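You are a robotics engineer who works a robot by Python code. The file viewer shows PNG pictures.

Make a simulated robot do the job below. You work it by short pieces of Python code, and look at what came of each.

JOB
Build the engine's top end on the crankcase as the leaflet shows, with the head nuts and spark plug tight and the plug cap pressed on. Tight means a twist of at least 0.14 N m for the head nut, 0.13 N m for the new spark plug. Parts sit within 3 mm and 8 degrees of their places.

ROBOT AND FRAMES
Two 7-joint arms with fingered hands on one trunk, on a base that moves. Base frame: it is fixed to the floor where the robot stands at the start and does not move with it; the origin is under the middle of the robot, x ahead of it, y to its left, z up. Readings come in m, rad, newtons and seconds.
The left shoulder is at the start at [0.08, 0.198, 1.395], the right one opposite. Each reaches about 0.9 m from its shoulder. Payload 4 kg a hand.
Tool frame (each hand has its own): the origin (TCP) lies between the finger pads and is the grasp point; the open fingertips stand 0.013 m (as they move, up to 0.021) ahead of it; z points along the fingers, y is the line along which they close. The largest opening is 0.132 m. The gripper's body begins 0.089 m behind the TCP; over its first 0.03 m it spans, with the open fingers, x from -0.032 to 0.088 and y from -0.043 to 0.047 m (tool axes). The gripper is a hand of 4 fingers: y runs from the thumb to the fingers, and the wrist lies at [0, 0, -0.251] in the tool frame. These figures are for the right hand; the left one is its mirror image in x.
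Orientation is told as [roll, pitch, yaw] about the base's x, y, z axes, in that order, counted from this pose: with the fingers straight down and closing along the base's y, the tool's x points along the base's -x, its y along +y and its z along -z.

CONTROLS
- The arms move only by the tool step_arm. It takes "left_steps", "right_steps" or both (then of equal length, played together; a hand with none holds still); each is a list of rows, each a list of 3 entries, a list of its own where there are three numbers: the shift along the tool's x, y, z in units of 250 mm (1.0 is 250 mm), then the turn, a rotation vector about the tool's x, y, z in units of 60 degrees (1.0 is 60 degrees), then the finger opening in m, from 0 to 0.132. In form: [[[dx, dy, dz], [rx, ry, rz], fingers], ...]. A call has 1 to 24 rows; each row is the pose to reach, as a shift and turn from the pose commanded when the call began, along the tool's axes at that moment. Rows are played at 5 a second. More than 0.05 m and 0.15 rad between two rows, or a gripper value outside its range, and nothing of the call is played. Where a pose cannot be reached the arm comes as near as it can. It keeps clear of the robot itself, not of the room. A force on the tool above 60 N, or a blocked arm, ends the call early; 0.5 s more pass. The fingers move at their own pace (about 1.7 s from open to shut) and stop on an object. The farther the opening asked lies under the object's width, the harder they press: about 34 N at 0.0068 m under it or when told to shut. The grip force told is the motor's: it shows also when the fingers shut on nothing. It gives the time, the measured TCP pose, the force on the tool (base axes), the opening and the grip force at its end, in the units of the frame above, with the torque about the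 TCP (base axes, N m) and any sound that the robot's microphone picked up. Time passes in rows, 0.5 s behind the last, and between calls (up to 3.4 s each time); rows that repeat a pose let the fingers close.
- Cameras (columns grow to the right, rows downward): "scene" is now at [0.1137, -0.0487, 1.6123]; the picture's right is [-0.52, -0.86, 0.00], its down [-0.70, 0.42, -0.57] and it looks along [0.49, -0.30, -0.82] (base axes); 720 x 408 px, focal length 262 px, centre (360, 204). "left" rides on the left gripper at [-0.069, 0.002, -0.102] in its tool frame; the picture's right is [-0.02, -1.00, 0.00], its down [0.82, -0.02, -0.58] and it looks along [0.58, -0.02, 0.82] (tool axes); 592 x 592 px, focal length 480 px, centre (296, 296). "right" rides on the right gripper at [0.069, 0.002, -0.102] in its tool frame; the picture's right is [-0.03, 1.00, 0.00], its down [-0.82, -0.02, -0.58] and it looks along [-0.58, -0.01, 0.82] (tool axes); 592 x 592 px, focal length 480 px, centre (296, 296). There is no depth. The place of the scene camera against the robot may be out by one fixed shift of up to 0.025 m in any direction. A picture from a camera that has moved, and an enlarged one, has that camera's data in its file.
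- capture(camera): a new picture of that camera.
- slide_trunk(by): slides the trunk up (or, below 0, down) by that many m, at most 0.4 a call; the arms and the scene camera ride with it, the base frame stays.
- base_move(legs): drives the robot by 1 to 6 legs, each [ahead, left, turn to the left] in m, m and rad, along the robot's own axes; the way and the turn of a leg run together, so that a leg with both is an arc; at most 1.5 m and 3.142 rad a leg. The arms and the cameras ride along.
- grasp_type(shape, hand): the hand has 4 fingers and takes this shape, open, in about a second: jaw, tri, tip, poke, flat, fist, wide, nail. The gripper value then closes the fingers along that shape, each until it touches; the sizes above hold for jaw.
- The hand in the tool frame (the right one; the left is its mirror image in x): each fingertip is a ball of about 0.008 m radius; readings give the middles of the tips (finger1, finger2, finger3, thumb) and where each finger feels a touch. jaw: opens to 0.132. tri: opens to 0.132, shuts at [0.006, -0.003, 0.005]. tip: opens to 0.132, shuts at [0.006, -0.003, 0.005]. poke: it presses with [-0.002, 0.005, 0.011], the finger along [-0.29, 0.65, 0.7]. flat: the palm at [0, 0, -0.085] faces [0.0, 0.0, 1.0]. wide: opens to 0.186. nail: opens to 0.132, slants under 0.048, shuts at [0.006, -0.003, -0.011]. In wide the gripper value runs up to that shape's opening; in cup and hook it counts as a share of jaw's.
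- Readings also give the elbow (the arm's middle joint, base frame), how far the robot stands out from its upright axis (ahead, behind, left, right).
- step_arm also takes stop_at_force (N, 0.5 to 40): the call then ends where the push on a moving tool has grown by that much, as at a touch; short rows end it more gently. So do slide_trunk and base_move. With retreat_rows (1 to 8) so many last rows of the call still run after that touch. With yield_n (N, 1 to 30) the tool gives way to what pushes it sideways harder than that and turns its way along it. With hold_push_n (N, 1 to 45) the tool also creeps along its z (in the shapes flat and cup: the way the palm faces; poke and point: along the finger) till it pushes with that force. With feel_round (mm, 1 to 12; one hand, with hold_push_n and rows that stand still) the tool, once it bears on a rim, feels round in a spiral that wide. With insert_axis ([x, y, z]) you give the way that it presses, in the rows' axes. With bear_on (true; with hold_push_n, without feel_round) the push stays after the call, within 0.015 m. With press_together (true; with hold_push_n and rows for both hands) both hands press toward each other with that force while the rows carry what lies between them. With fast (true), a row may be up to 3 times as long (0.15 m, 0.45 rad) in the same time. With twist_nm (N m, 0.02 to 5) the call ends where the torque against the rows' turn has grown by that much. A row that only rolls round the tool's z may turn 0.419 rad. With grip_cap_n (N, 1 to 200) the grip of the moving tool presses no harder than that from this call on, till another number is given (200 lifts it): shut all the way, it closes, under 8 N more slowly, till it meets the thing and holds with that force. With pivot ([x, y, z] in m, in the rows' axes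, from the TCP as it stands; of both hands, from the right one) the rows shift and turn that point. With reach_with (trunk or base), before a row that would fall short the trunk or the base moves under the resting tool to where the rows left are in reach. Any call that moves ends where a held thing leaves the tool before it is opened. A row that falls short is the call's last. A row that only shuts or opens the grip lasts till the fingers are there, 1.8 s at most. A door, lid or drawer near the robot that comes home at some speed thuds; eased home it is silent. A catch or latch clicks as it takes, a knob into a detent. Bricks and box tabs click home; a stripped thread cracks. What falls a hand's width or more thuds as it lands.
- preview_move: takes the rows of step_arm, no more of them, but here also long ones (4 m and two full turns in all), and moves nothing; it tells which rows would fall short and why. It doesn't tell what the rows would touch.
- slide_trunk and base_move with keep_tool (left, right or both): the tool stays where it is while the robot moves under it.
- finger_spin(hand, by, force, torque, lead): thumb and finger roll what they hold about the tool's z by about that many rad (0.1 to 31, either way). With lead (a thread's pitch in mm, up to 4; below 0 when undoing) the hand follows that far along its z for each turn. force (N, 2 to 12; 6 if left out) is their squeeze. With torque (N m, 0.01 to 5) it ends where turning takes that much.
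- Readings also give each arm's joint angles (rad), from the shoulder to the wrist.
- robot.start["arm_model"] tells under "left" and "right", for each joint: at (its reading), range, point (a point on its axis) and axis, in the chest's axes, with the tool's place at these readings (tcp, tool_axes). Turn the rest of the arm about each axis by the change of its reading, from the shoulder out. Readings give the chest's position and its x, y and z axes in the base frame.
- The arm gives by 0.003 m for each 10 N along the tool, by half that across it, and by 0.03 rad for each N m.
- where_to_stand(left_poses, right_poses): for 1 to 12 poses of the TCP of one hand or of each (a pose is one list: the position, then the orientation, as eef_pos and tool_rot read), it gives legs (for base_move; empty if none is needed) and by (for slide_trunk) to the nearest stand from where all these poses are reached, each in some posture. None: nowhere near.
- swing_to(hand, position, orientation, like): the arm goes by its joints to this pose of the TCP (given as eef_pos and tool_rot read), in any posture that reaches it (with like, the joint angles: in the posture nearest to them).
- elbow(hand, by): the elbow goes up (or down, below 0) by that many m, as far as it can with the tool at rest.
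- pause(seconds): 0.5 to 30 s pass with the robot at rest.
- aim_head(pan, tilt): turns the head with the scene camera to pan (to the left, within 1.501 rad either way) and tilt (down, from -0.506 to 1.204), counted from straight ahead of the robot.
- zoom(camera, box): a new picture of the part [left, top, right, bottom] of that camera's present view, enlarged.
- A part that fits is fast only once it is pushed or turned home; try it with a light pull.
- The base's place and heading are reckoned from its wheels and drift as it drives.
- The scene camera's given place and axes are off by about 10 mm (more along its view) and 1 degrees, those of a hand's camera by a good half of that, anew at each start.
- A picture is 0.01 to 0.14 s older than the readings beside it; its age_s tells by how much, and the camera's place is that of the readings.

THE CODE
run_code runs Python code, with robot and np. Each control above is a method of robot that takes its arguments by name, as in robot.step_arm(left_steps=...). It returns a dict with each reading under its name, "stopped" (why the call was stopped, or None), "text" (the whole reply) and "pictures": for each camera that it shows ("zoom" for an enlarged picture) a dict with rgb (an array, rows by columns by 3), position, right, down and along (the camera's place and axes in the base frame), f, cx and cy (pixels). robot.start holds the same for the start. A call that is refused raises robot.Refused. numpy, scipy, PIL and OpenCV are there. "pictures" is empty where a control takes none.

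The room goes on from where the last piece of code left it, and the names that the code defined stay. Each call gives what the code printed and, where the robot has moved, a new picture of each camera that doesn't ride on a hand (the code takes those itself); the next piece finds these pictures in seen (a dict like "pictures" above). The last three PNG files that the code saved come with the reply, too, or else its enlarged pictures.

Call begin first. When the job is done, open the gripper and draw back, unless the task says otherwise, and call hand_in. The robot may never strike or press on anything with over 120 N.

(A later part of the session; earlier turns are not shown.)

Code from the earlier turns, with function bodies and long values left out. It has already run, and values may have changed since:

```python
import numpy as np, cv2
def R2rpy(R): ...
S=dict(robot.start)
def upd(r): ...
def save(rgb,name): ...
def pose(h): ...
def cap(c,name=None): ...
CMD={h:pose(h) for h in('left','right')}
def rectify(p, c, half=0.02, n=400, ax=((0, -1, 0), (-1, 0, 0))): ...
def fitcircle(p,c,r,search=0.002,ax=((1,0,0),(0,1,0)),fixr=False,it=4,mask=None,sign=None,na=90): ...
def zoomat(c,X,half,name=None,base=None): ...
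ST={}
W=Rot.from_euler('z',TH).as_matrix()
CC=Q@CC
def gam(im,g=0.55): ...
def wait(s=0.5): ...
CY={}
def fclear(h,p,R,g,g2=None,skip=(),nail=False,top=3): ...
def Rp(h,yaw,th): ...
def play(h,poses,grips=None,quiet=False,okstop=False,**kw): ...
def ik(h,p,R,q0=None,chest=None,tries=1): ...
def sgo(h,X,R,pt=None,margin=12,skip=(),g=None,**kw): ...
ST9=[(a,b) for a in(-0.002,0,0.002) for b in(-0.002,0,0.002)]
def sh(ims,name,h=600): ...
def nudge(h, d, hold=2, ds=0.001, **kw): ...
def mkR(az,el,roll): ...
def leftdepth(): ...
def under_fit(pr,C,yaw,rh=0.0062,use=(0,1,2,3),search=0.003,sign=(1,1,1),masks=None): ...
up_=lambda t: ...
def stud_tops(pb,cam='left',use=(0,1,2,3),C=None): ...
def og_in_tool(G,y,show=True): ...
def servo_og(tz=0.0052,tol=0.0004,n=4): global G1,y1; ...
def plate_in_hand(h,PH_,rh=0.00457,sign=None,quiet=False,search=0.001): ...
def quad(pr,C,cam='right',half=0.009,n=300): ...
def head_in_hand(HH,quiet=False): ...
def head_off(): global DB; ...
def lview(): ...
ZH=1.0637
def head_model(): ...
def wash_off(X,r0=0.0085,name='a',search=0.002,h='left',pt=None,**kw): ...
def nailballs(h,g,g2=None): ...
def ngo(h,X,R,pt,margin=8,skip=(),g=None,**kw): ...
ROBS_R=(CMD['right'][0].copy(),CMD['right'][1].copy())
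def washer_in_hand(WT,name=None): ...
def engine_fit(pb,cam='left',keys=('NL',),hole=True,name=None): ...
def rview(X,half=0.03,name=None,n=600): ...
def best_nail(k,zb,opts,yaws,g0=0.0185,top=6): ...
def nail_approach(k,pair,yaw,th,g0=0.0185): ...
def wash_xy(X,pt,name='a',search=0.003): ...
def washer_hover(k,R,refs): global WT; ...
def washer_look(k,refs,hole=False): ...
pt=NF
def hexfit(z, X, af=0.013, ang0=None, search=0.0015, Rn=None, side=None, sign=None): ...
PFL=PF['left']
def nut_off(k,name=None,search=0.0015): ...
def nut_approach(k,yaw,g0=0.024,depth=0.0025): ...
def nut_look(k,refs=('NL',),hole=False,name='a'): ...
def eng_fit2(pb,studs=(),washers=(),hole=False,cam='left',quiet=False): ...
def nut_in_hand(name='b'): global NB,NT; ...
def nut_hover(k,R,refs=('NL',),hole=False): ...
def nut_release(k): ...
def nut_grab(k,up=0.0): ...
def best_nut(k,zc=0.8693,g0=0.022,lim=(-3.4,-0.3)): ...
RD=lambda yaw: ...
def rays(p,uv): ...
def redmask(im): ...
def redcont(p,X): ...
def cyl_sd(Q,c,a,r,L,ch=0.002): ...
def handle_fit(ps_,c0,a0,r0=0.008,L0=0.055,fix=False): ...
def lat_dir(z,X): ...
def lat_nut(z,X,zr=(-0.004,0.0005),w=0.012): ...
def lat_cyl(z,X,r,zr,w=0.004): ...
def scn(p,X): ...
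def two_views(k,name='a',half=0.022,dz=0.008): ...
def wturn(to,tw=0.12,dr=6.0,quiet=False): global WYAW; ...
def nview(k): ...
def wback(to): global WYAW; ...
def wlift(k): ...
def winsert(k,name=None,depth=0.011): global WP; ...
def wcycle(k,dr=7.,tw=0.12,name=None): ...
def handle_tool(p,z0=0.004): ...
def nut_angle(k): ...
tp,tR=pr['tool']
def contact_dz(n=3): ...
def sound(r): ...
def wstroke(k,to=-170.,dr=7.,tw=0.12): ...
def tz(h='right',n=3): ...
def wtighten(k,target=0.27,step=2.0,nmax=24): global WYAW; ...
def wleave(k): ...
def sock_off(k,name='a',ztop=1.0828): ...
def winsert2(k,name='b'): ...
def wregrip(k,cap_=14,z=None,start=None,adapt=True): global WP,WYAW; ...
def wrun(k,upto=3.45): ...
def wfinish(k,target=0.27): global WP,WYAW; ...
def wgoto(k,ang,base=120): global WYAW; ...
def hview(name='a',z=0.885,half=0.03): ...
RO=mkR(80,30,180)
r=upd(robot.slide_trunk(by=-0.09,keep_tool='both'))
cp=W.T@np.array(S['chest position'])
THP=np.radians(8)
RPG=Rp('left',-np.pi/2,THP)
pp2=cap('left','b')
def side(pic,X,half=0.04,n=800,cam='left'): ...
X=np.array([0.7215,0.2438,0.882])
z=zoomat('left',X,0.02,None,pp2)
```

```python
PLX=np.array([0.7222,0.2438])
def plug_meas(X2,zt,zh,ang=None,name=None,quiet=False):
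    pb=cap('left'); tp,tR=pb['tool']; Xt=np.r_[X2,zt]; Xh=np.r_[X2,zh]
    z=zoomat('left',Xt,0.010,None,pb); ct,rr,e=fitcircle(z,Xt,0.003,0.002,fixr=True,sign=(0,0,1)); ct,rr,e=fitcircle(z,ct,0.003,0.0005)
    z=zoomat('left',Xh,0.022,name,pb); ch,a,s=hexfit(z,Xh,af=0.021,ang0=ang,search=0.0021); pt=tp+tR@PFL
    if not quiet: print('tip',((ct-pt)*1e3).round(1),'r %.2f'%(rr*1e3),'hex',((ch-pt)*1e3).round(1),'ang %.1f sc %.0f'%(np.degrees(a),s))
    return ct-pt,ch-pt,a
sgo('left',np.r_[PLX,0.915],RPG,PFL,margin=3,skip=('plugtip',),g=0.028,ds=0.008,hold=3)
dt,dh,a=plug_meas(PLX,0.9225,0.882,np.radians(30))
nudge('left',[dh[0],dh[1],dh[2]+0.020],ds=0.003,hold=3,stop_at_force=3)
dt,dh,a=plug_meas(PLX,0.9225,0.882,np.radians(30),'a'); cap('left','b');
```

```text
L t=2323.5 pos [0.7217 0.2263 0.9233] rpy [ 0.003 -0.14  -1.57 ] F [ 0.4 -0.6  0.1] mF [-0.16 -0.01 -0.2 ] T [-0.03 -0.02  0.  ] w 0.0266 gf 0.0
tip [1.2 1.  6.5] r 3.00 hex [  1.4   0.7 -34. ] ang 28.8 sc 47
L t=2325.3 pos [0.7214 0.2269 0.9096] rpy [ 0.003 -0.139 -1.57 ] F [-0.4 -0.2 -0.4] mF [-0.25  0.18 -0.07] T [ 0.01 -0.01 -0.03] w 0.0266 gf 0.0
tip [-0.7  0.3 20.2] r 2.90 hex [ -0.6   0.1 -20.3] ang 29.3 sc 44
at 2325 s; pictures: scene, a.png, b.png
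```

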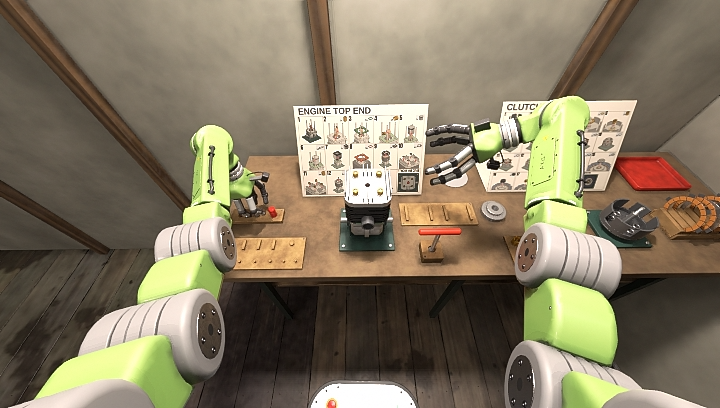

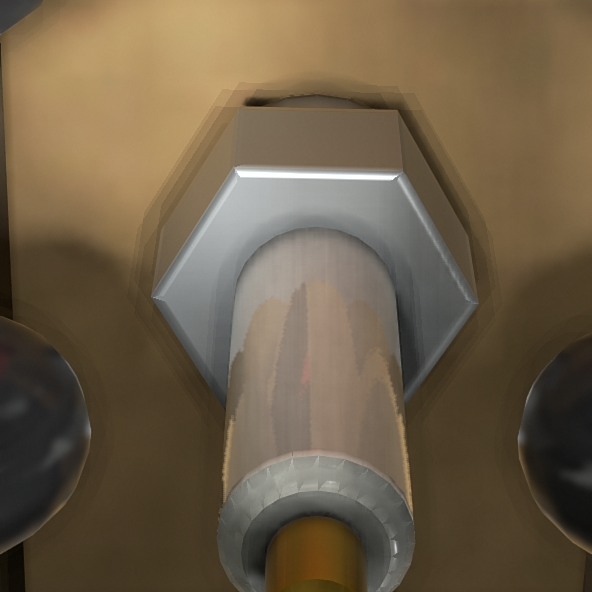

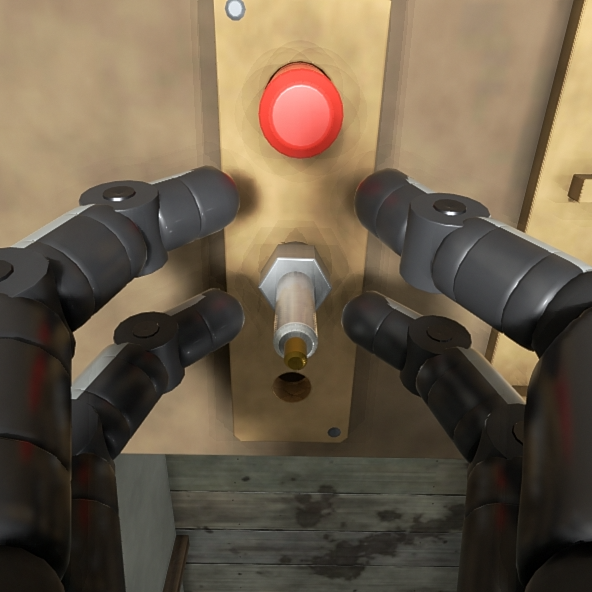

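```python
nudge('left',[-0.0006,0.0001,0],hold=2,quiet=True)
play('left',[CMD['left']]*3,0.0,grip_cap_n=7)
def far_touch(n=4):
    o=[];f=[]
    for i in range(n):
        r=wait(0.5); t=r.get('left_touch',[None]*4)
        if all(isinstance(t[j],list) for j in (1,2)): o.append([t[1],t[2]]); f.append([r['left_fingertips'][1],r['left_fingertips'][2]])
    o=np.mean(o,0); f=np.mean(f,0); print('touch',(o*1e3).round(1).tolist(),'tips',(f*1e3).round(1).tolist(),'dx %.2f'%((o-f)[:,0].mean()*1e3),'F',np.round(S['left_mean force'],1)); return (o-f)[:,0].mean()
dx=far_touch()
dt,dh,a=plug_meas(PLX,0.9225,0.882,np.radians(30),'a')
```

```text
L t=2327.6 pos [0.7233 0.2275 0.9092] rpy [ 0.001 -0.14  -1.57 ] F [ 0.6 -0.8 -0.7] mF [-0.15  0.36 -0.12] T [-0.02  0.01 -0.03] w 0.0013 gf 7.4
   | left_touch: [-, [0.0171, 0.0046, 0.006], [0.0176, -0.0071, 0.0061], -]
touch [[16.7, 4.8, 6.2], [17.2, -6.8, 6.2]] tips [[17.7, 10.5, 6.6], [18.1, -11.5, 5.3]] dx -0.99 F [-0.2  0.2 -0.5]
tip [-1.  -1.4 20.6] r 2.95 hex [ -0.5  -1.2 -19.9] ang 29.3 sc 40
at 2330 s; pictures: scene, a.png
```

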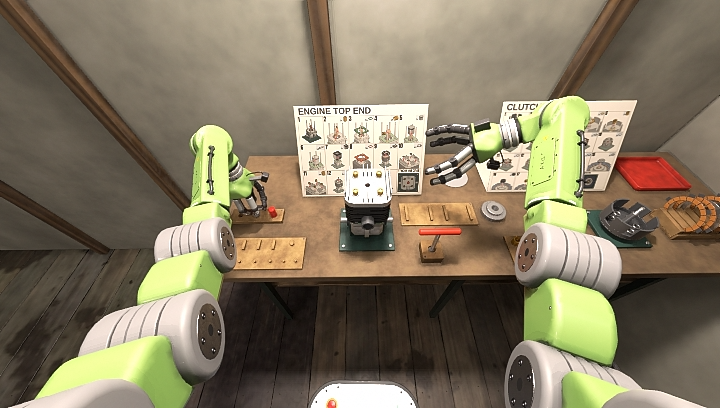

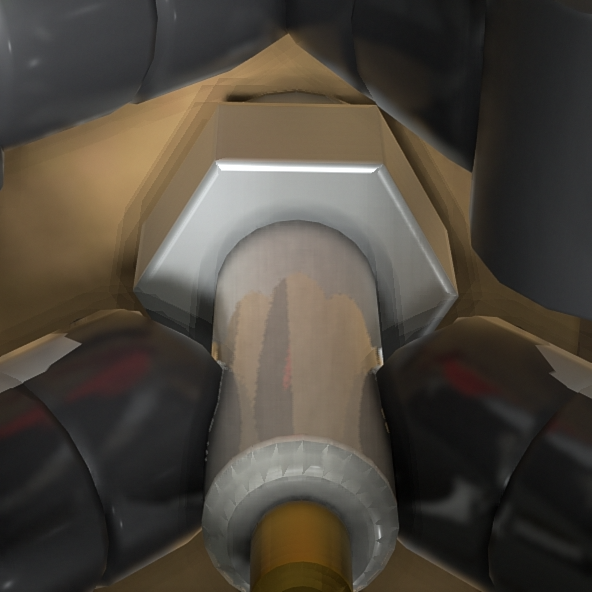

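```python
play('left',[CMD['left']]*2,0.024,quiet=True)
nudge('left',[-0.0003,-0.0014,0],hold=3,quiet=True)
play('left',[CMD['left']]*3,0.0,grip_cap_n=7)
dx=far_touch()
dt,dh,a=plug_meas(PLX,0.9225,0.882,np.radians(30),'a')
```

```text
L t=2333.5 pos [0.7207 0.2264 0.9088] rpy [ 0.001 -0.14  -1.57 ] F [-0.1 -0.2 -0.9] mF [ 0.22 -0.2   0.17] T [-0.02  0.01 -0.03] w 0.0026 gf 7.1
   | left_touch: [-, [0.0185, 0.0065, 0.0055], [0.0186, -0.0066, 0.0051], -]
touch [[18.0, 6.0, 4.8], [18.8, -5.9, 5.0]] tips [[18.3, 11.9, 5.2], [17.6, -10.8, 5.1]] dx 0.43 F [ 0.1 -0.2 -0.5]
tip [-0.2  0.6 20.9] r 2.98 hex [  0.5   0.4 -19.6] ang 28.3 sc 34
at 2336 s; pictures: scene, a.png
```

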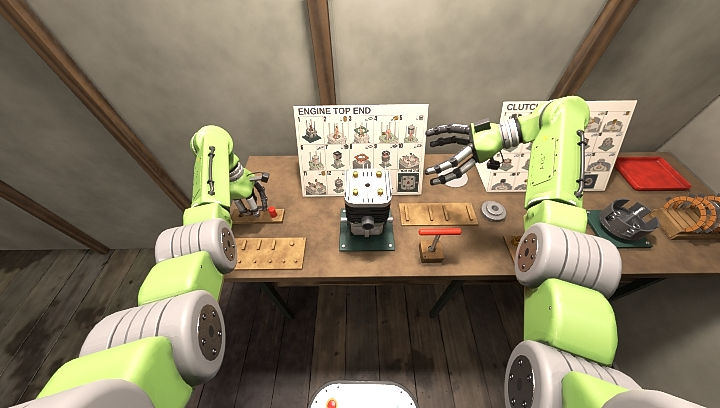

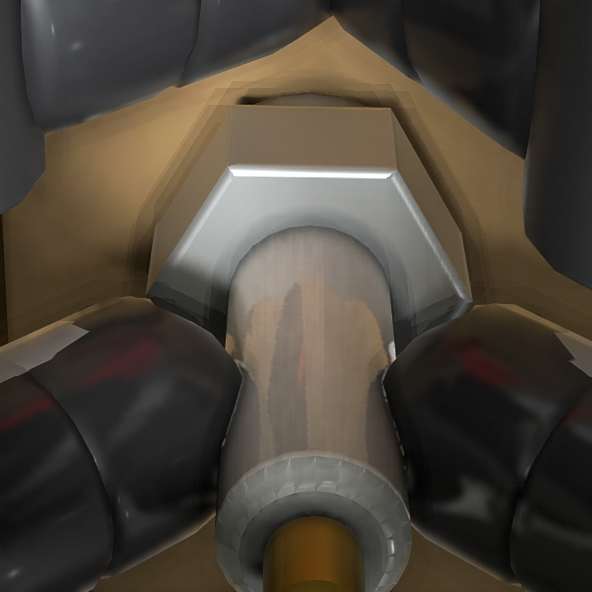

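```python
play('left',[CMD['left']]*2,0.022,quiet=True)
nudge('left',[0,0.00045,0],hold=3,quiet=True)
play('left',[CMD['left']]*3,0.0,grip_cap_n=7,quiet=True)
dx=far_touch(3); assert abs(dx)<0.0007
dt,dh,a=plug_meas(PLX,0.9225,0.882,np.radians(30))
r=nudge('left',[0,0,0.03],ds=0.002,hold=1,stop_at_force=3); assert not r['stopped']
tp,tR=pose('left'); pt=tp+tR@PFL; dt2,dh2,a=plug_meas(pt[:2]+dh[:2],pt[2]+0.0205,pt[2]-0.020,np.radians(30),'a'); cap('left','b');
```

```text
touch [[19.1, 5.1, 5.0], [19.0, -7.1, 4.9]] tips [[18.0, 11.0, 4.5], [18.2, -12.7, 4.2]] dx 0.93 F [ 0.4  0.2 -0.6]
Traceback (most recent call last):
  File "code381", line 4, in <module>
    dx=far_touch(3); assert abs(dx)<0.0007
                            ^^^^^^^^^^^^^^
AssertionError
at 2341 s; pictures: scene
```

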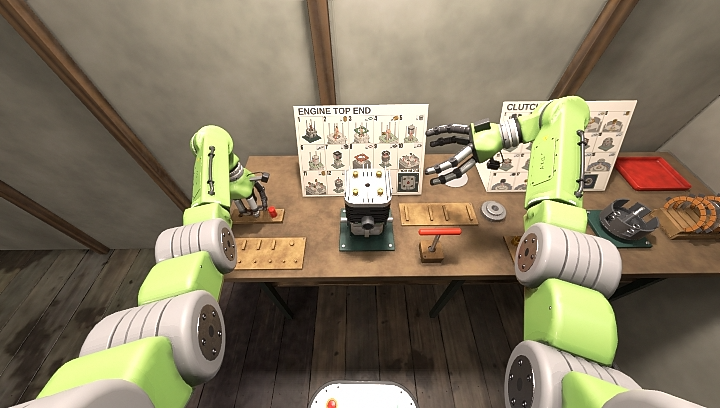

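```python
def plug_centre(X2,zt,zh,ang,n=5,tol=0.0003,g=0.6):
    for i in range(n):
        dt,dh,a=plug_meas(X2,zt,zh,ang); d=(dt+dh)/2
        if abs(d[1])<tol and abs(d[0])<0.0007: break
        nudge('left',[g*d[0],g*d[1],0],hold=2,quiet=True)
    return d
for j in range(3):
    play('left',[CMD['left']]*2,0.022,quiet=True)
    d=plug_centre(PLX,0.9225,0.882,np.radians(29))
    play('left',[CMD['left']]*2,0.0,grip_cap_n=7,quiet=True)
    dx=far_touch(4)
    if abs(dx)<0.0005: break
dt,dh,a=plug_meas(PLX,0.9225,0.882,np.radians(30),'a')
```

```text
tip [ 0.1  0.8 20.7] r 2.98 hex [  0.5   0.6 -19.8] ang 28.9 sc 41
tip [ 0.2  0.7 20.8] r 2.98 hex [  0.4   0.7 -19.7] ang 28.6 sc 41
tip [-0.5  0.9 20.3] r 3.00 hex [ -0.4   0.5 -20.2] ang 28.8 sc 45
tip [-0.   0.3 20.3] r 2.87 hex [ -0.    0.1 -20.2] ang 29.1 sc 46
touch [[17.8, 8.0, 5.2], [17.9, -3.7, 6.0]] tips [[18.1, 12.8, 4.9], [18.2, -9.3, 5.8]] dx -0.30 F [-0.5 -0.4 -0.2]
tip [ 2.7  0.1 20.5] r 2.88 hex [  1.2   0.1 -20. ] ang 27.3 sc 35
at 2348 s; pictures: scene, a.png
```

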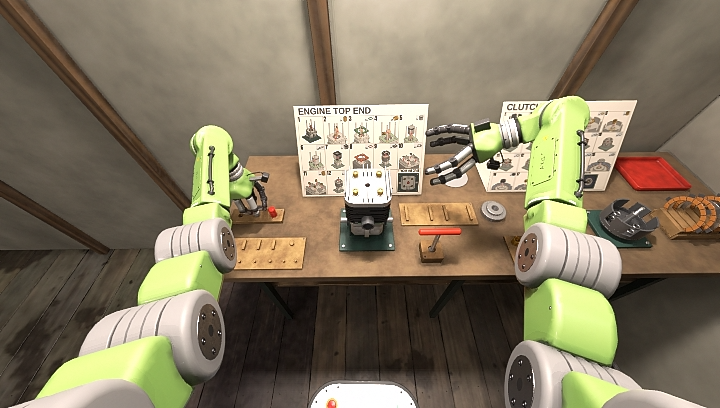

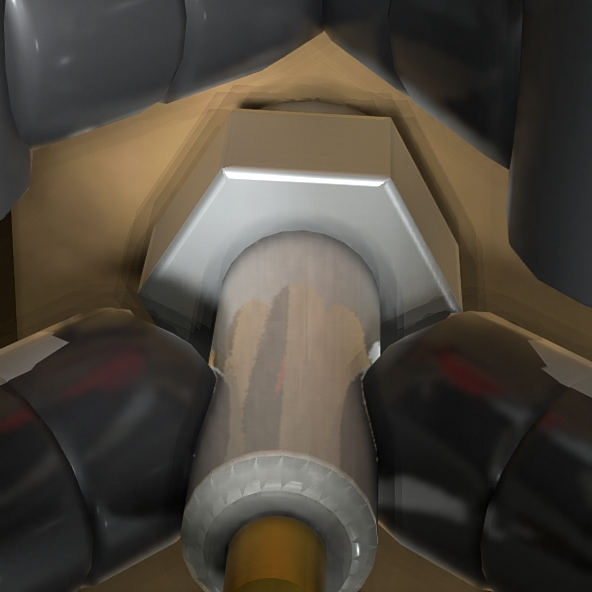

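```python
r=nudge('left',[0,0,0.03],ds=0.002,hold=1,stop_at_force=4); assert not r['stopped']
CY.pop('plugtip',None); CY.pop('plughex',None)
DP=RPG.T@np.array([0,0,-1.]); 
sgo('left',np.array([0.70,0.22,1.0]),RPG,PFL,margin=10,ds=0.02)
sgo('left',np.array([0.67,0.08,1.17]),RPG,PFL,margin=10,ds=0.02)
sgo('left',np.array([CC[0],CC[1],1.16]),RPG,PFL,margin=10,ds=0.02,hold=2)
tp,tR=pose('left'); pt=tp+tR@PFL
def plug_views(zc,name='a',half=0.045,n=600):
    X=np.array([CC[0],CC[1],zc]); pr=cap('right'); zr=zoomat('right',X,half*1.2,None,pr); ps_=cap('scene'); Xs=scn(ps_,X); zs_=zoomat('scene',Xs,half*1.3,None,ps_); ims=[]
    for z,X_ in ((zr,X),(zs_,Xs)): ims.append(gam(rectify(z,X_,half,n,(lat_dir(z,X_),(0,0,-1))),0.7))
    if name: sh(ims,name)
    return zr,zs_
plug_views(1.125); cap('left','b');
```

```text
L t=2351.0 pos [0.7215 0.2281 0.9397] rpy [ 0.003 -0.14  -1.57 ] F [-0.1 -0.2  0. ]  T [-0.03 -0.02 -0.01] w 0.0017 gf 7.1
   | left_touch: [-, [0.0177, 0.0087, 0.0054], [0.0181, -0.0048, 0.0058], -]
L t=2352.9 pos [0.6989 0.2039 1.0076] rpy [-0.004 -0.145 -1.573] F [-0.2 -0.3  0.1]  T [-0.02 -0.    0.02] w 0.0017 gf 7.1
   | left_touch: [-, [0.0175, 0.0082, 0.0045], [0.0179, -0.0038, 0.006], -]
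L t=2356.5 pos [0.671  0.062  1.1765] rpy [-0.002 -0.139 -1.576] F [ 0.4 -0.2 -0.5]  T [ 0.   -0.02 -0.05] w 0.002 gf 7.1
   | left_touch: [-, [0.0179, 0.008, 0.0044], [0.0182, -0.0037, 0.0059], -]
L t=2359.5 pos [ 0.6696 -0.1344  1.1661] rpy [-0.003 -0.138 -1.564] F [-0.7  0.  -0.6] mF [ 0.04  0.12 -0.64] T [ 0.01  0.   -0.01] w 0.002 gf 7.1
   | left_touch: [-, [0.0184, 0.0079, 0.005], [0.018, -0.0037, 0.0065], -]
at 2359 s; pictures: scene, a.png, b.png
```

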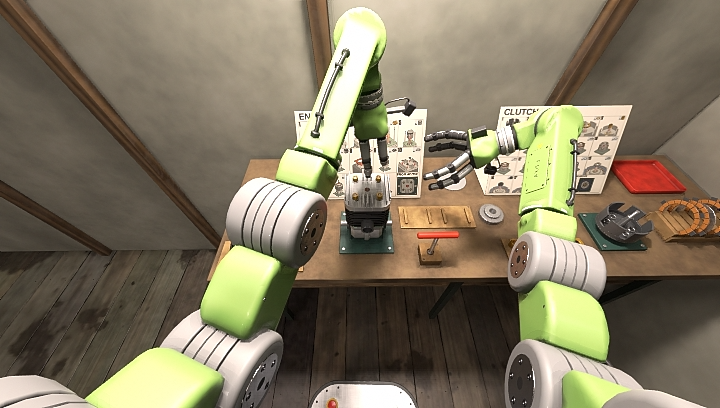

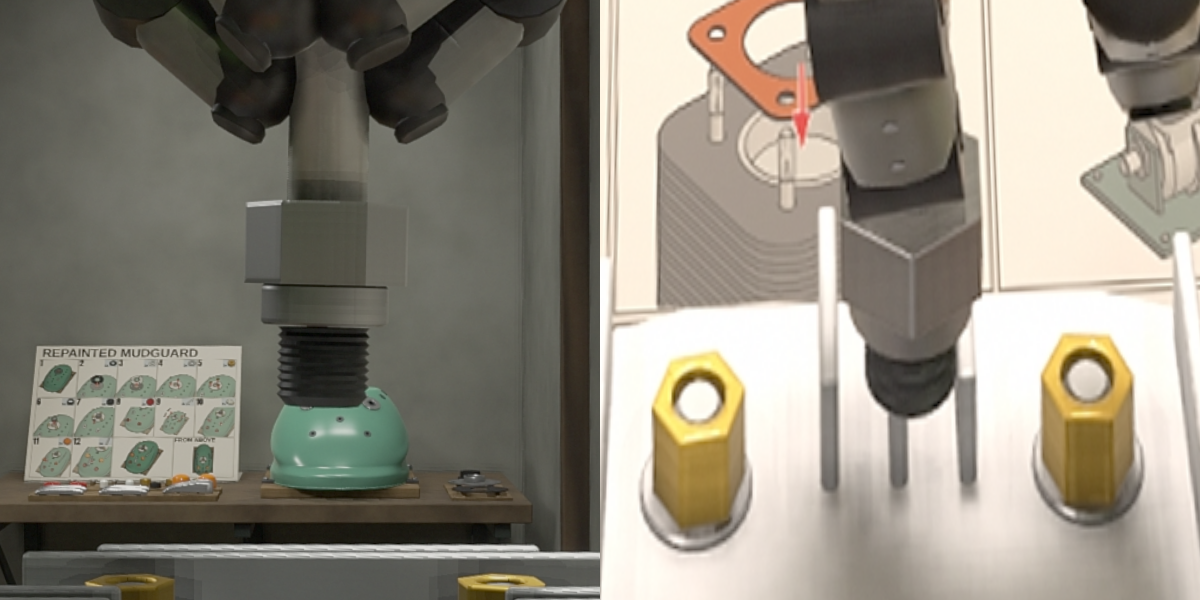

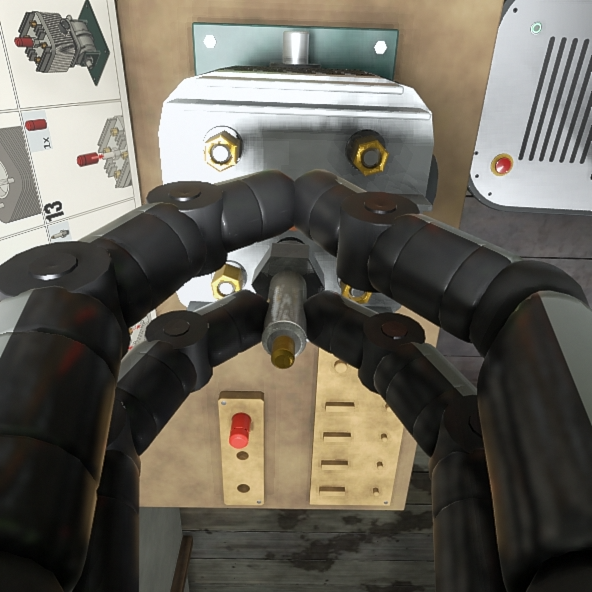

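```python
def plug_off(name='a',half=0.035):
    pt=CMD['left'][0]+CMD['left'][1]@PFL; zr,zs_=plug_views(1.085,name,half=half); out=[]
    # right camera: bias from the two right nuts
    bs=[]
    pr=cap('right')
    for k in ('NR','FR'):
        X=np.array([*ST[k][:2],1.078]); z=zoomat('right',X,0.015,None,pr); n,w=lat_nut(z,X,(-0.002,0.002)); bs.append((round(n*1e3,2),round(w*1e3,1)))
    X=np.array([CC[0],CC[1],pt[2]]); z=zoomat('right',X-[0,0,0.02],0.025,None,pr); c1,r1=lat_cyl(z,X,0.006,(-0.018,-0.012),w=0.006); c2,r2=lat_cyl(z,X,0.0094,(-0.0365,-0.0335),w=0.006)
    print('right: nuts',bs,'ceramic %.2f r %.1f collar %.2f r %.1f'%(c1*1e3,r1*1e3,c2*1e3,r2*1e3),lat_dir(z,X).round(2))
    Xh=scn(zs_,np.array([CC[0],CC[1],ZH])); print('scene dir',lat_dir(zs_,Xh).round(2))
    return zs_
nudge('left',[-0.0028,0.0005,1.1195-1.16],ds=0.004,hold=3,stop_at_force=3)
zs_=plug_off('b'); 
def sview(X,half=0.02,name='a'):
    ps_=cap('scene'); X=scn(ps_,X); zz=zoomat('scene',X,half*1.3,None,ps_); d=X-zz['position']; d/=np.linalg.norm(d); e1=lat_dir(zz,X); print('view dir',d.round(3),e1.round(3))
    im=gam(rectify(zz,X,half,600,(e1,np.cross(d,e1))),0.7); save(im,name+'.png'); return im
sview(np.array([CC[0],CC[1],1.068])); cap('left','c');
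```

```text
L t=2362.4 pos [ 0.6671 -0.1336  1.1287] rpy [-0.003 -0.138 -1.564] F [ 0.4 -0.3  0.7] mF [ 0.2  -0.15 -0.45] T [0.   0.   0.01] w 0.002 gf 6.8
   | left_touch: [-, [0.0184, 0.0086, 0.0051], [0.0183, -0.0043, 0.0062], -]
right: nuts [(np.float64(3.05), np.float64(17.9)), (np.float64(-0.65), np.float64(17.9))] ceramic -3.70 r 5.8 collar 0.20 r 9.6 [ 1.    0.01 -0.  ]
scene dir [-0.07 -1.    0.  ]
view dir [ 0.661 -0.046 -0.749] [-0.07  -0.998  0.   ]
at 2362 s; pictures: scene, b.png, a.png, c.png
```

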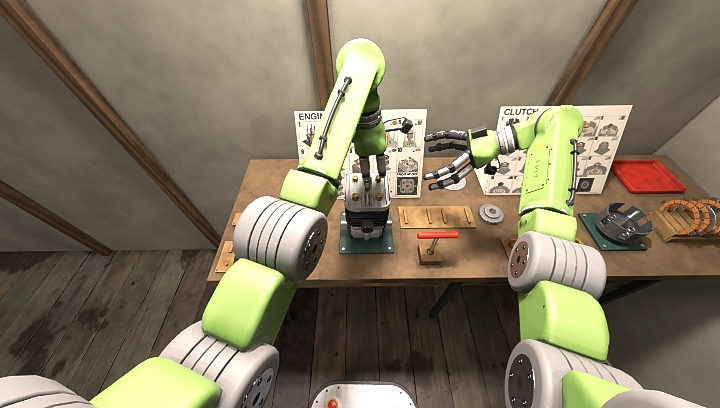

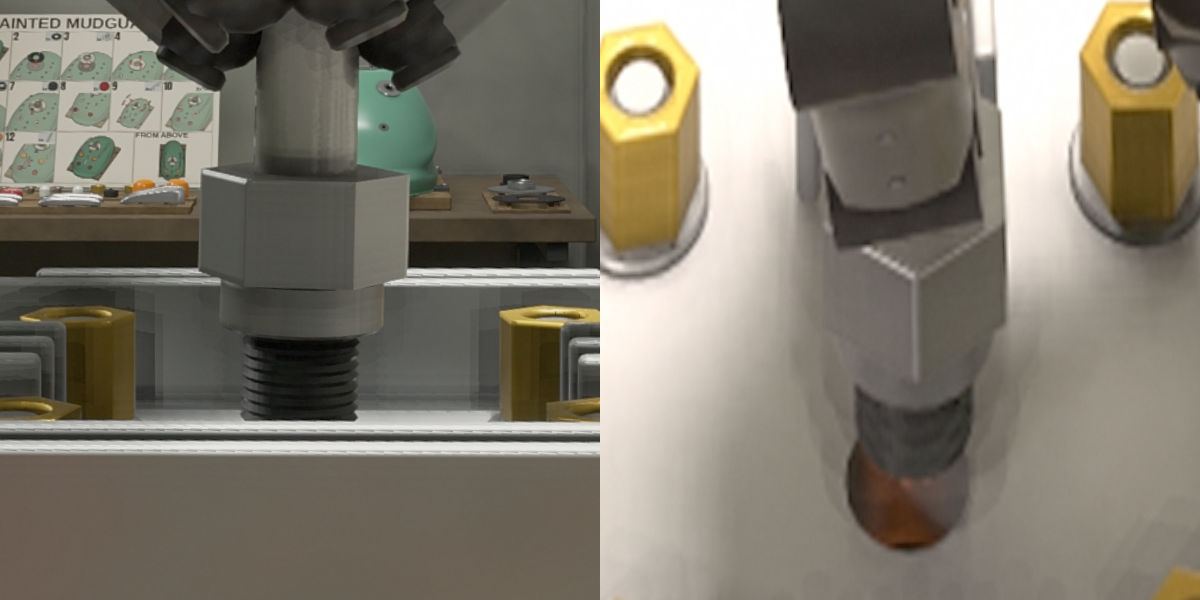

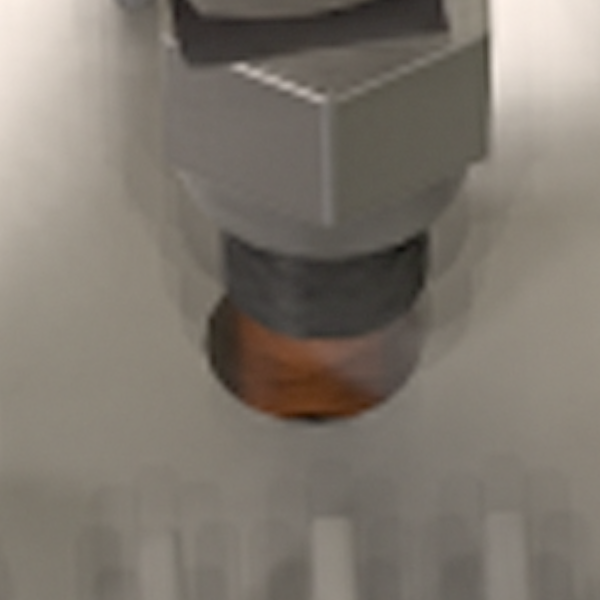

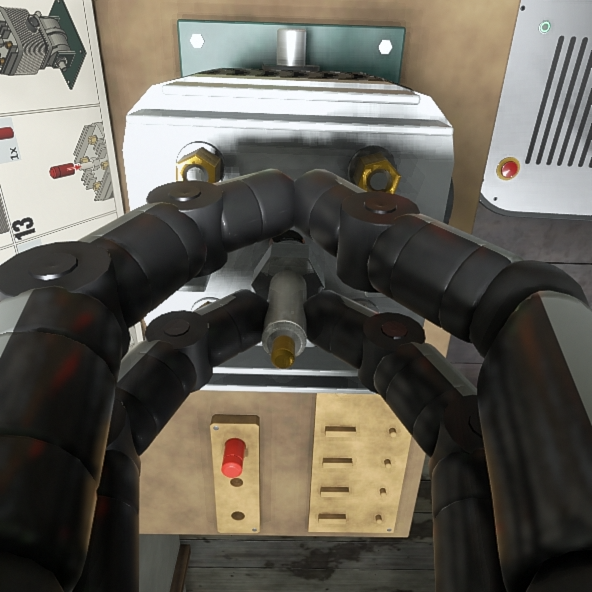

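```python
def plug_vs_hole(name='a'):
    pb=cap('left'); tp,tR=pb['tool']; pt=tp+tR@PFL
    Xh=np.array([CC[0],CC[1],ZH]); z=zoomat('left',Xh,0.02,None,pb); a0=np.arctan2(*(pb['position']-Xh)[[1,0]]); best=None
    for s in ST9:
        c,rr,e=fitcircle(z,Xh+[s[0],s[1],0],0.0072,0.0015,fixr=True,mask=lambda t:np.cos(t-a0)>0.55); c,rr,e=fitcircle(z,c,0.0072,0.0005,fixr=True,mask=lambda t:np.cos(t-a0)>0.55)
        if best is None or e<best[0]: best=(e,c)
    save(gam(z['rgb'],0.5),name+'.png')
    X=pt+[0.001,0,-0.020]; z=zoomat('left',X,0.022,None,pb); ch,a,s=hexfit(z,X,af=0.021,ang0=np.radians(28),search=0.0021)
    X=pt+[0.002,0,0.0205]; z=zoomat('left',X,0.01,None,pb); ct,rr,e=fitcircle(z,X,0.003,0.002,fixr=True,sign=(0,0,1)); ct,rr,e=fitcircle(z,ct,0.003,0.0005)
    end=ch+(ch-ct)*30.5/40.5; print('hole',((best[1]-pt)*1e3).round(1),'e %.3f'%(best[0]*1e3),'hex',((ch-pt)*1e3).round(1),'tip',((ct-pt)*1e3).round(1),'to go',((best[1]-end)*1e3).round(1)); return best[1]-end
d=plug_vs_hole()
```

```text
hole [  2.2   0.2 -57.4] e 0.011 hex [  0.    1.9 -20. ] tip [ 2.6 -0.2 20.5] to go [ 4.2 -3.3 -6.9]
at 2362 s; pictures: a.png
```

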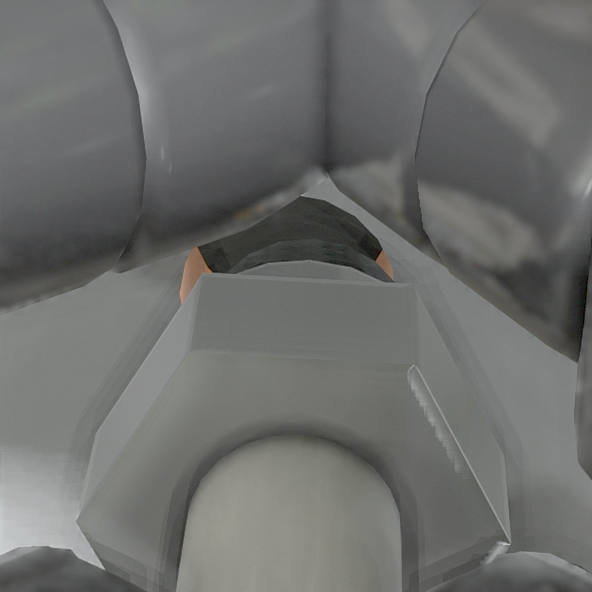

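```python
nudge('left',[0.0015,0.0006,-0.0045],ds=0.0015,hold=3,stop_at_force=3)
im1=sview(np.array([CC[0],CC[1],1.068]),name='c'); pb=cap('left'); z=zoomat('left',np.array([CC[0],CC[1],ZH]),0.02,None,pb)
X=np.array([CC[0],CC[1],1.08]); zr=zoomat('right',X,0.045,None,cap('right'))
sh([gam(z['rgb'],0.5),gam(rectify(zr,X,0.04,600,(lat_dir(zr,X),(0,0,-1))),0.7)],'a')
```

```text
L t=2364.0 pos [ 0.6685 -0.132   1.1224] rpy [-0.003 -0.138 -1.564] F [-0.9 -1.   0. ] mF [-0.06 -0.12 -0.27] T [ 0.   -0.01 -0.02] w 0.002 gf 6.9
   | left_touch: [-, [0.0184, 0.0082, 0.0048], [0.0172, -0.0042, 0.0057], -]
view dir [ 0.661 -0.046 -0.749] [-0.07  -0.998  0.   ]
at 2364 s; pictures: scene, c.png, a.png
```

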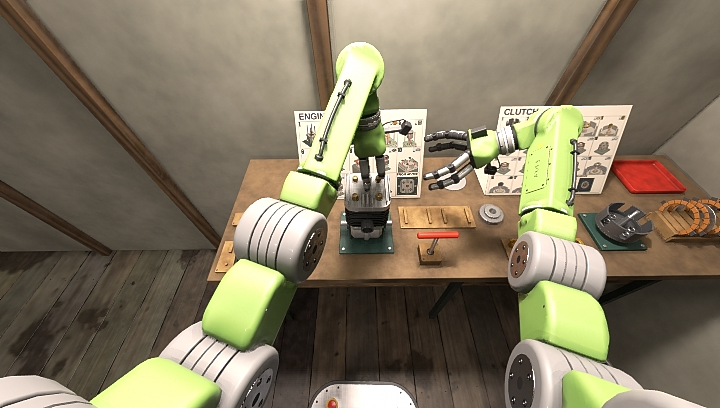

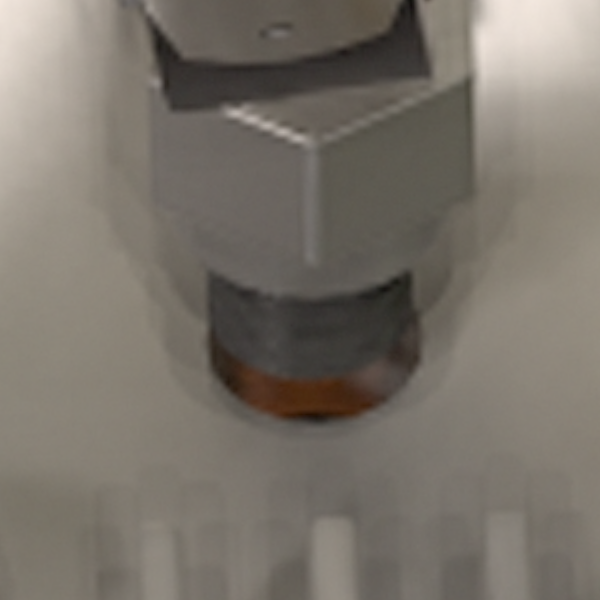

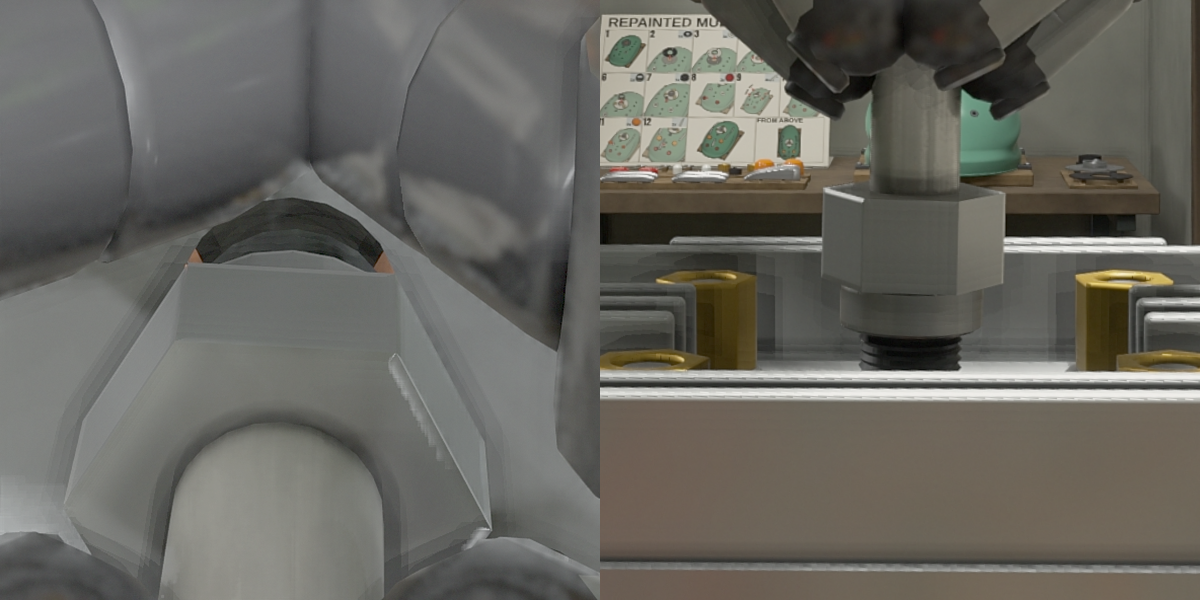

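```python
nudge('left',[0.0002,-0.00025,0],hold=1,quiet=True)
z0=CMD['left'][0][2]
r=nudge('left',[0,0,-0.014],ds=0.0005,hold=1,stop_at_force=2.5)
print('went',(CMD['left'][0][2]-z0)*1e3)
def pviews(name='a'):
    im1=sview(np.array([CC[0],CC[1],1.070]),half=0.025,name='tmp'); X=np.array([CC[0],CC[1],1.088]); zr=zoomat('right',X,0.045,None,cap('right'))
    sh([im1,gam(rectify(zr,X,0.04,600,(lat_dir(zr,X),(0,0,-1))),0.7)],name)
pviews()
```

```text
L t=2371.2 pos [ 0.6672 -0.1322  1.1113] rpy [-0.002 -0.134 -1.562] F [-0.2  2.8  4.5]  T [ 0.05 -0.02  0.06] w 0.0015 gf 6.7
went -14.000000000000012
view dir [ 0.664 -0.048 -0.747] [-0.072 -0.997  0.   ]
at 2373 s; pictures: scene, tmp.png, a.png
```

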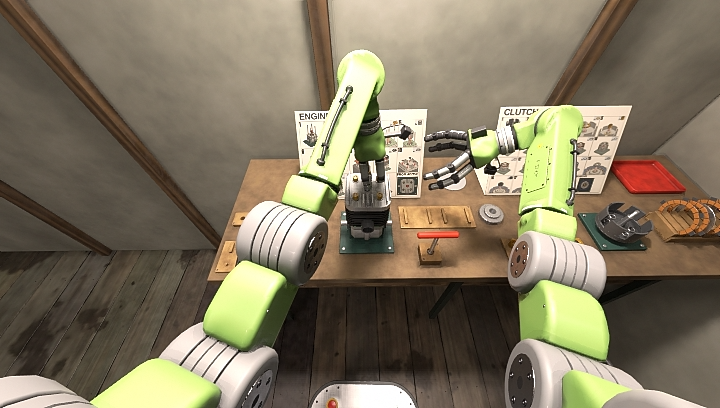

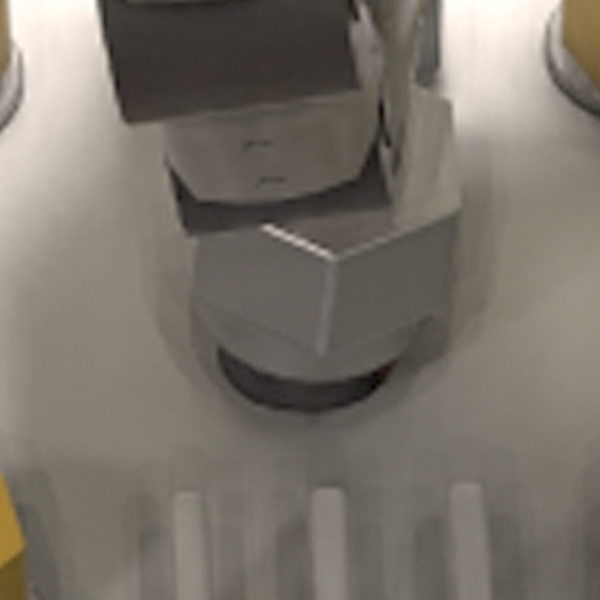

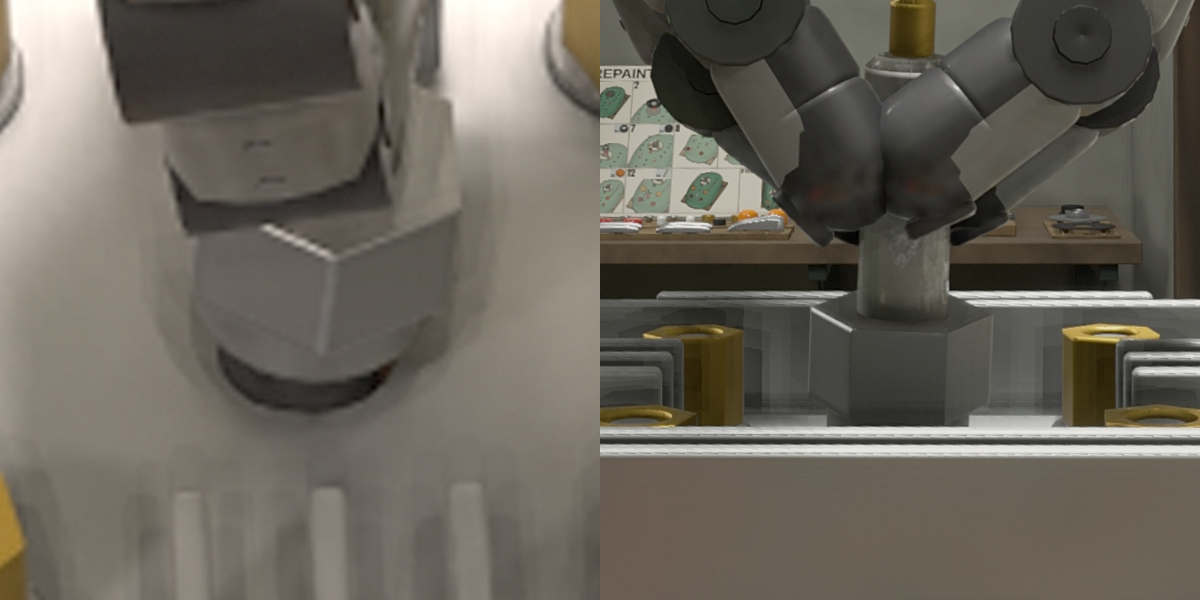

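```python
play('left',[CMD['left']]*3,0.034)
nudge('left',[0,0,0.003],hold=2)
pviews(); cap('left','b');
```

```text
L t=2379.1 pos [ 0.6688 -0.1324  1.1104] rpy [-0.002 -0.132 -1.564] F [ 1.2  0.6 -0.4] mF [-0.05  0.69  1.99] T [ 0.    0.   -0.01] w 0.0353 gf 0.1
L t=2380.2 pos [ 0.6689 -0.1325  1.112 ] rpy [-0.002 -0.132 -1.564] F [-0.5  0.1  0.1] mF [ 0.37  0.12 -0.49] T [ 0.    0.04 -0.01] w 0.0353 gf 0.1
view dir [ 0.663 -0.046 -0.747] [-0.07  -0.998  0.   ]
at 2380 s; pictures: scene, tmp.png, a.png, b.png
```

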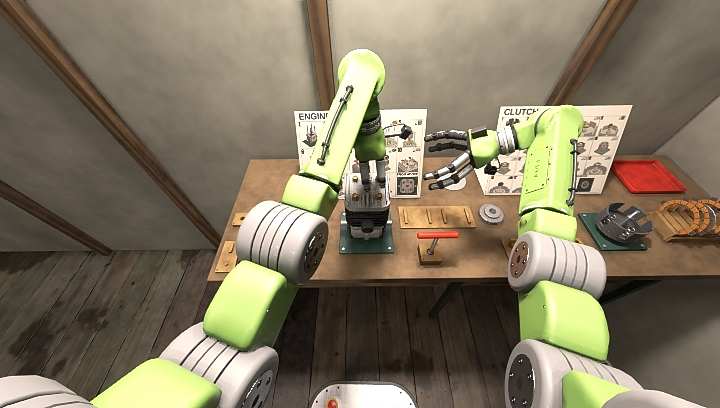

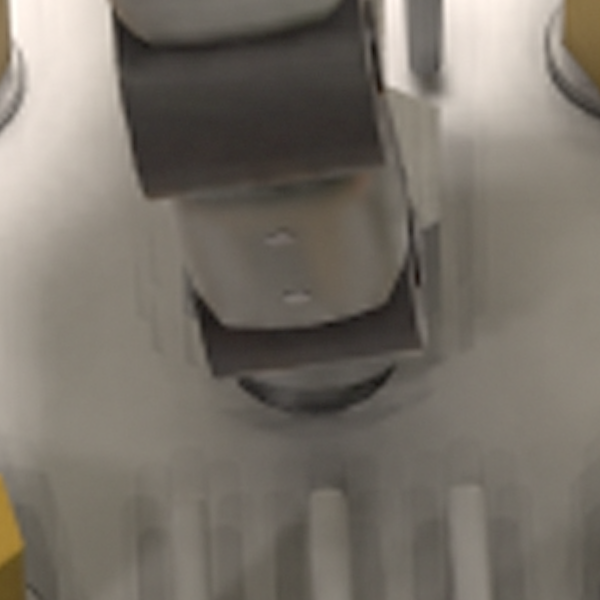

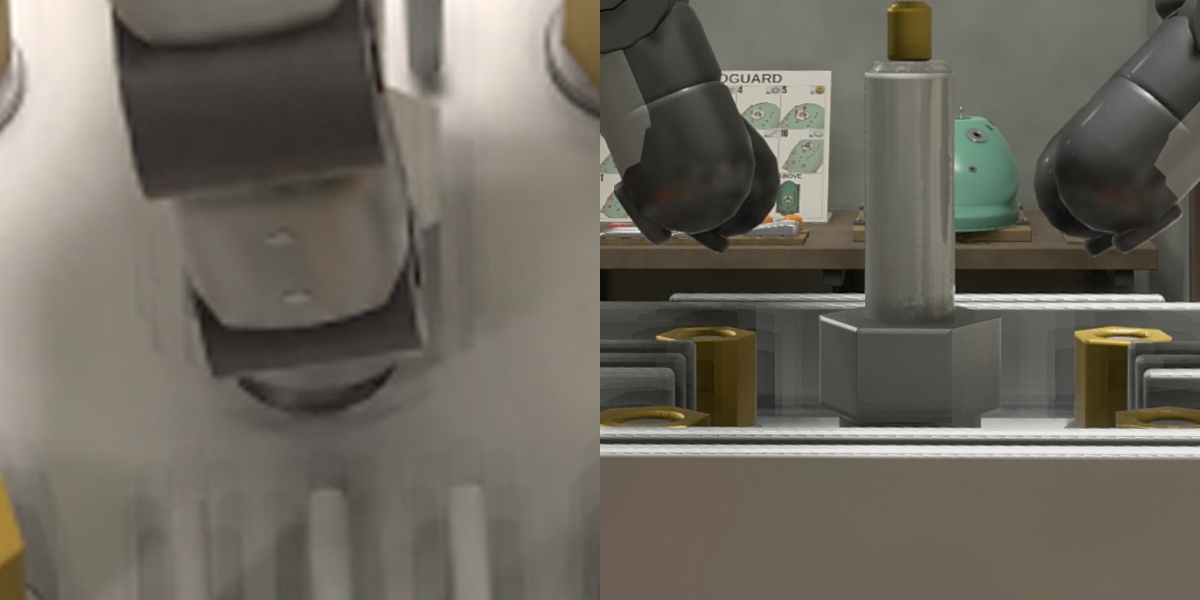

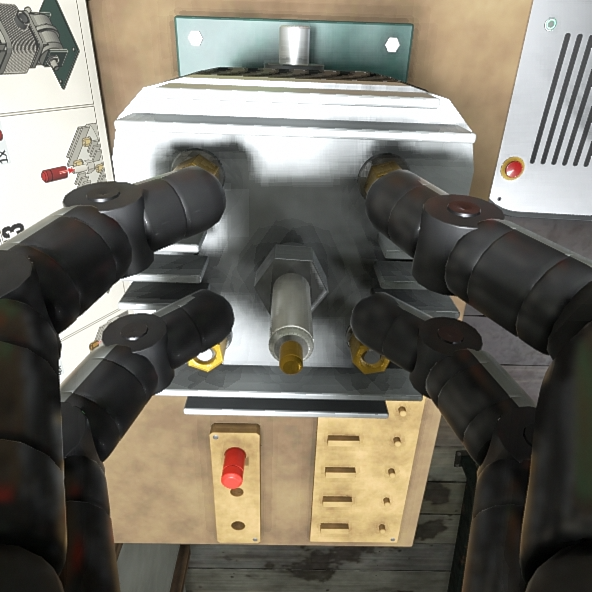

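```python
PAX=np.array([CC[0],CC[1]]); PZ=1.104; PYAW=-90.
def ppose(y,z=None): R=RD(y); return (np.r_[PAX,PZ if z is None else z]-R@PFL,R)
def pmove(to,dr=8.,g=None,hold=0,**kw):
    global PYAW
    n=max(1,int(np.ceil(abs(to-PYAW)/dr))); ys=list(np.linspace(PYAW,to,n+1)[1:])+[to]*hold
    for i in range(0,len(ys),20):
        r=play('left',[ppose(y) for y in ys[i:i+20]],g,quiet=True,**kw)
        if r['stopped']:
            y=np.degrees(R2rpy(pose('left')[1])[2]); PYAW=y+360*np.round((ys[i]-y)/360); return r
    PYAW=to; return r
def tip_meas(zt,name=None):
    pb=cap('left'); tp,tR=pb['tool']; pt=tp+tR@PFL; Xt=np.r_[PAX,zt]; z=zoomat('left',Xt,0.010,name,pb)
    I=z['rgb'].astype(float); y=np.clip(((I[...,0]+I[...,1])/2-I[...,2])/(I.mean(2)+10),0,0.8)*255; zz=dict(z); zz['rgb']=np.repeat(y[...,None],3,2)
    a0=np.arctan2(*(Xt-pb['position'])[[1,0]]); mk=lambda t:np.cos(t-a0)>-0.1
    ct,rr,e=fitcircle(zz,Xt-[0,0,0.0008],0.003,0.003,fixr=True,sign=(-1,-1,-1),mask=mk); ct,rr,e=fitcircle(zz,ct,0.003,0.0007,fixr=True,sign=(-1,-1,-1),mask=mk)
    d=ct-pt; print('yaw %.0f tip rel pinch world'%PYAW,(d[:2]*1e3).round(2),'tool',((tR.T@d)[:2]*1e3).round(2),'e %.3f'%(e*1e3)); return d
CY['plug']=(CC[0],CC[1],0.006,0.8,1.127); CY['plughex']=(CC[0],CC[1],0.0122,0.8,1.086)
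print(min(fclear('left',*ppose(y),0.03,top=1)[0] for y in range(0,-290,-10)),min(fclear('left',*ppose(y),0.012,0.0,skip=('plug',),top=1)[0] for y in range(0,-290,-10)))
play('left',[(CMD['left'][0]*0.5+ppose(-90)[0]*0.5,Rp('left',-np.pi/2,THP/2)),ppose(-90),ppose(-90),ppose(-90)],0.03)
D={}
for y in (-90,0,-90,-180,-270):
    pmove(y,hold=2); D[y]=tip_meas(1.1264,'a' if y==-180 else None)
```

```text
(9.0, 'plug') (8.6, 'plughex')
L t=2381.3 pos [ 0.6697 -0.1347  1.1087] rpy [-0.001  0.002 -1.564] F [ 0.4 -0.5  0.4] mF [-0.28 -0.12  0.16] T [-0.02 -0.06 -0.02] w 0.0291 gf 0.1
yaw -90 tip rel pinch world [-0.54  2.08] tool [ 2.11 -0.55] e 0.017
yaw 0 tip rel pinch world [-1.5   0.39] tool [1.57 0.48] e 0.028
yaw -90 tip rel pinch world [-0.46  1.67] tool [ 1.82 -0.38] e 0.021
yaw -180 tip rel pinch world [0.57 1.27] tool [ 0.59 -1.37] e 0.030
yaw -270 tip rel pinch world [-0.88 -1.08] tool [0.91 0.82] e 0.014
at 2394 s; pictures: scene, a.png
```

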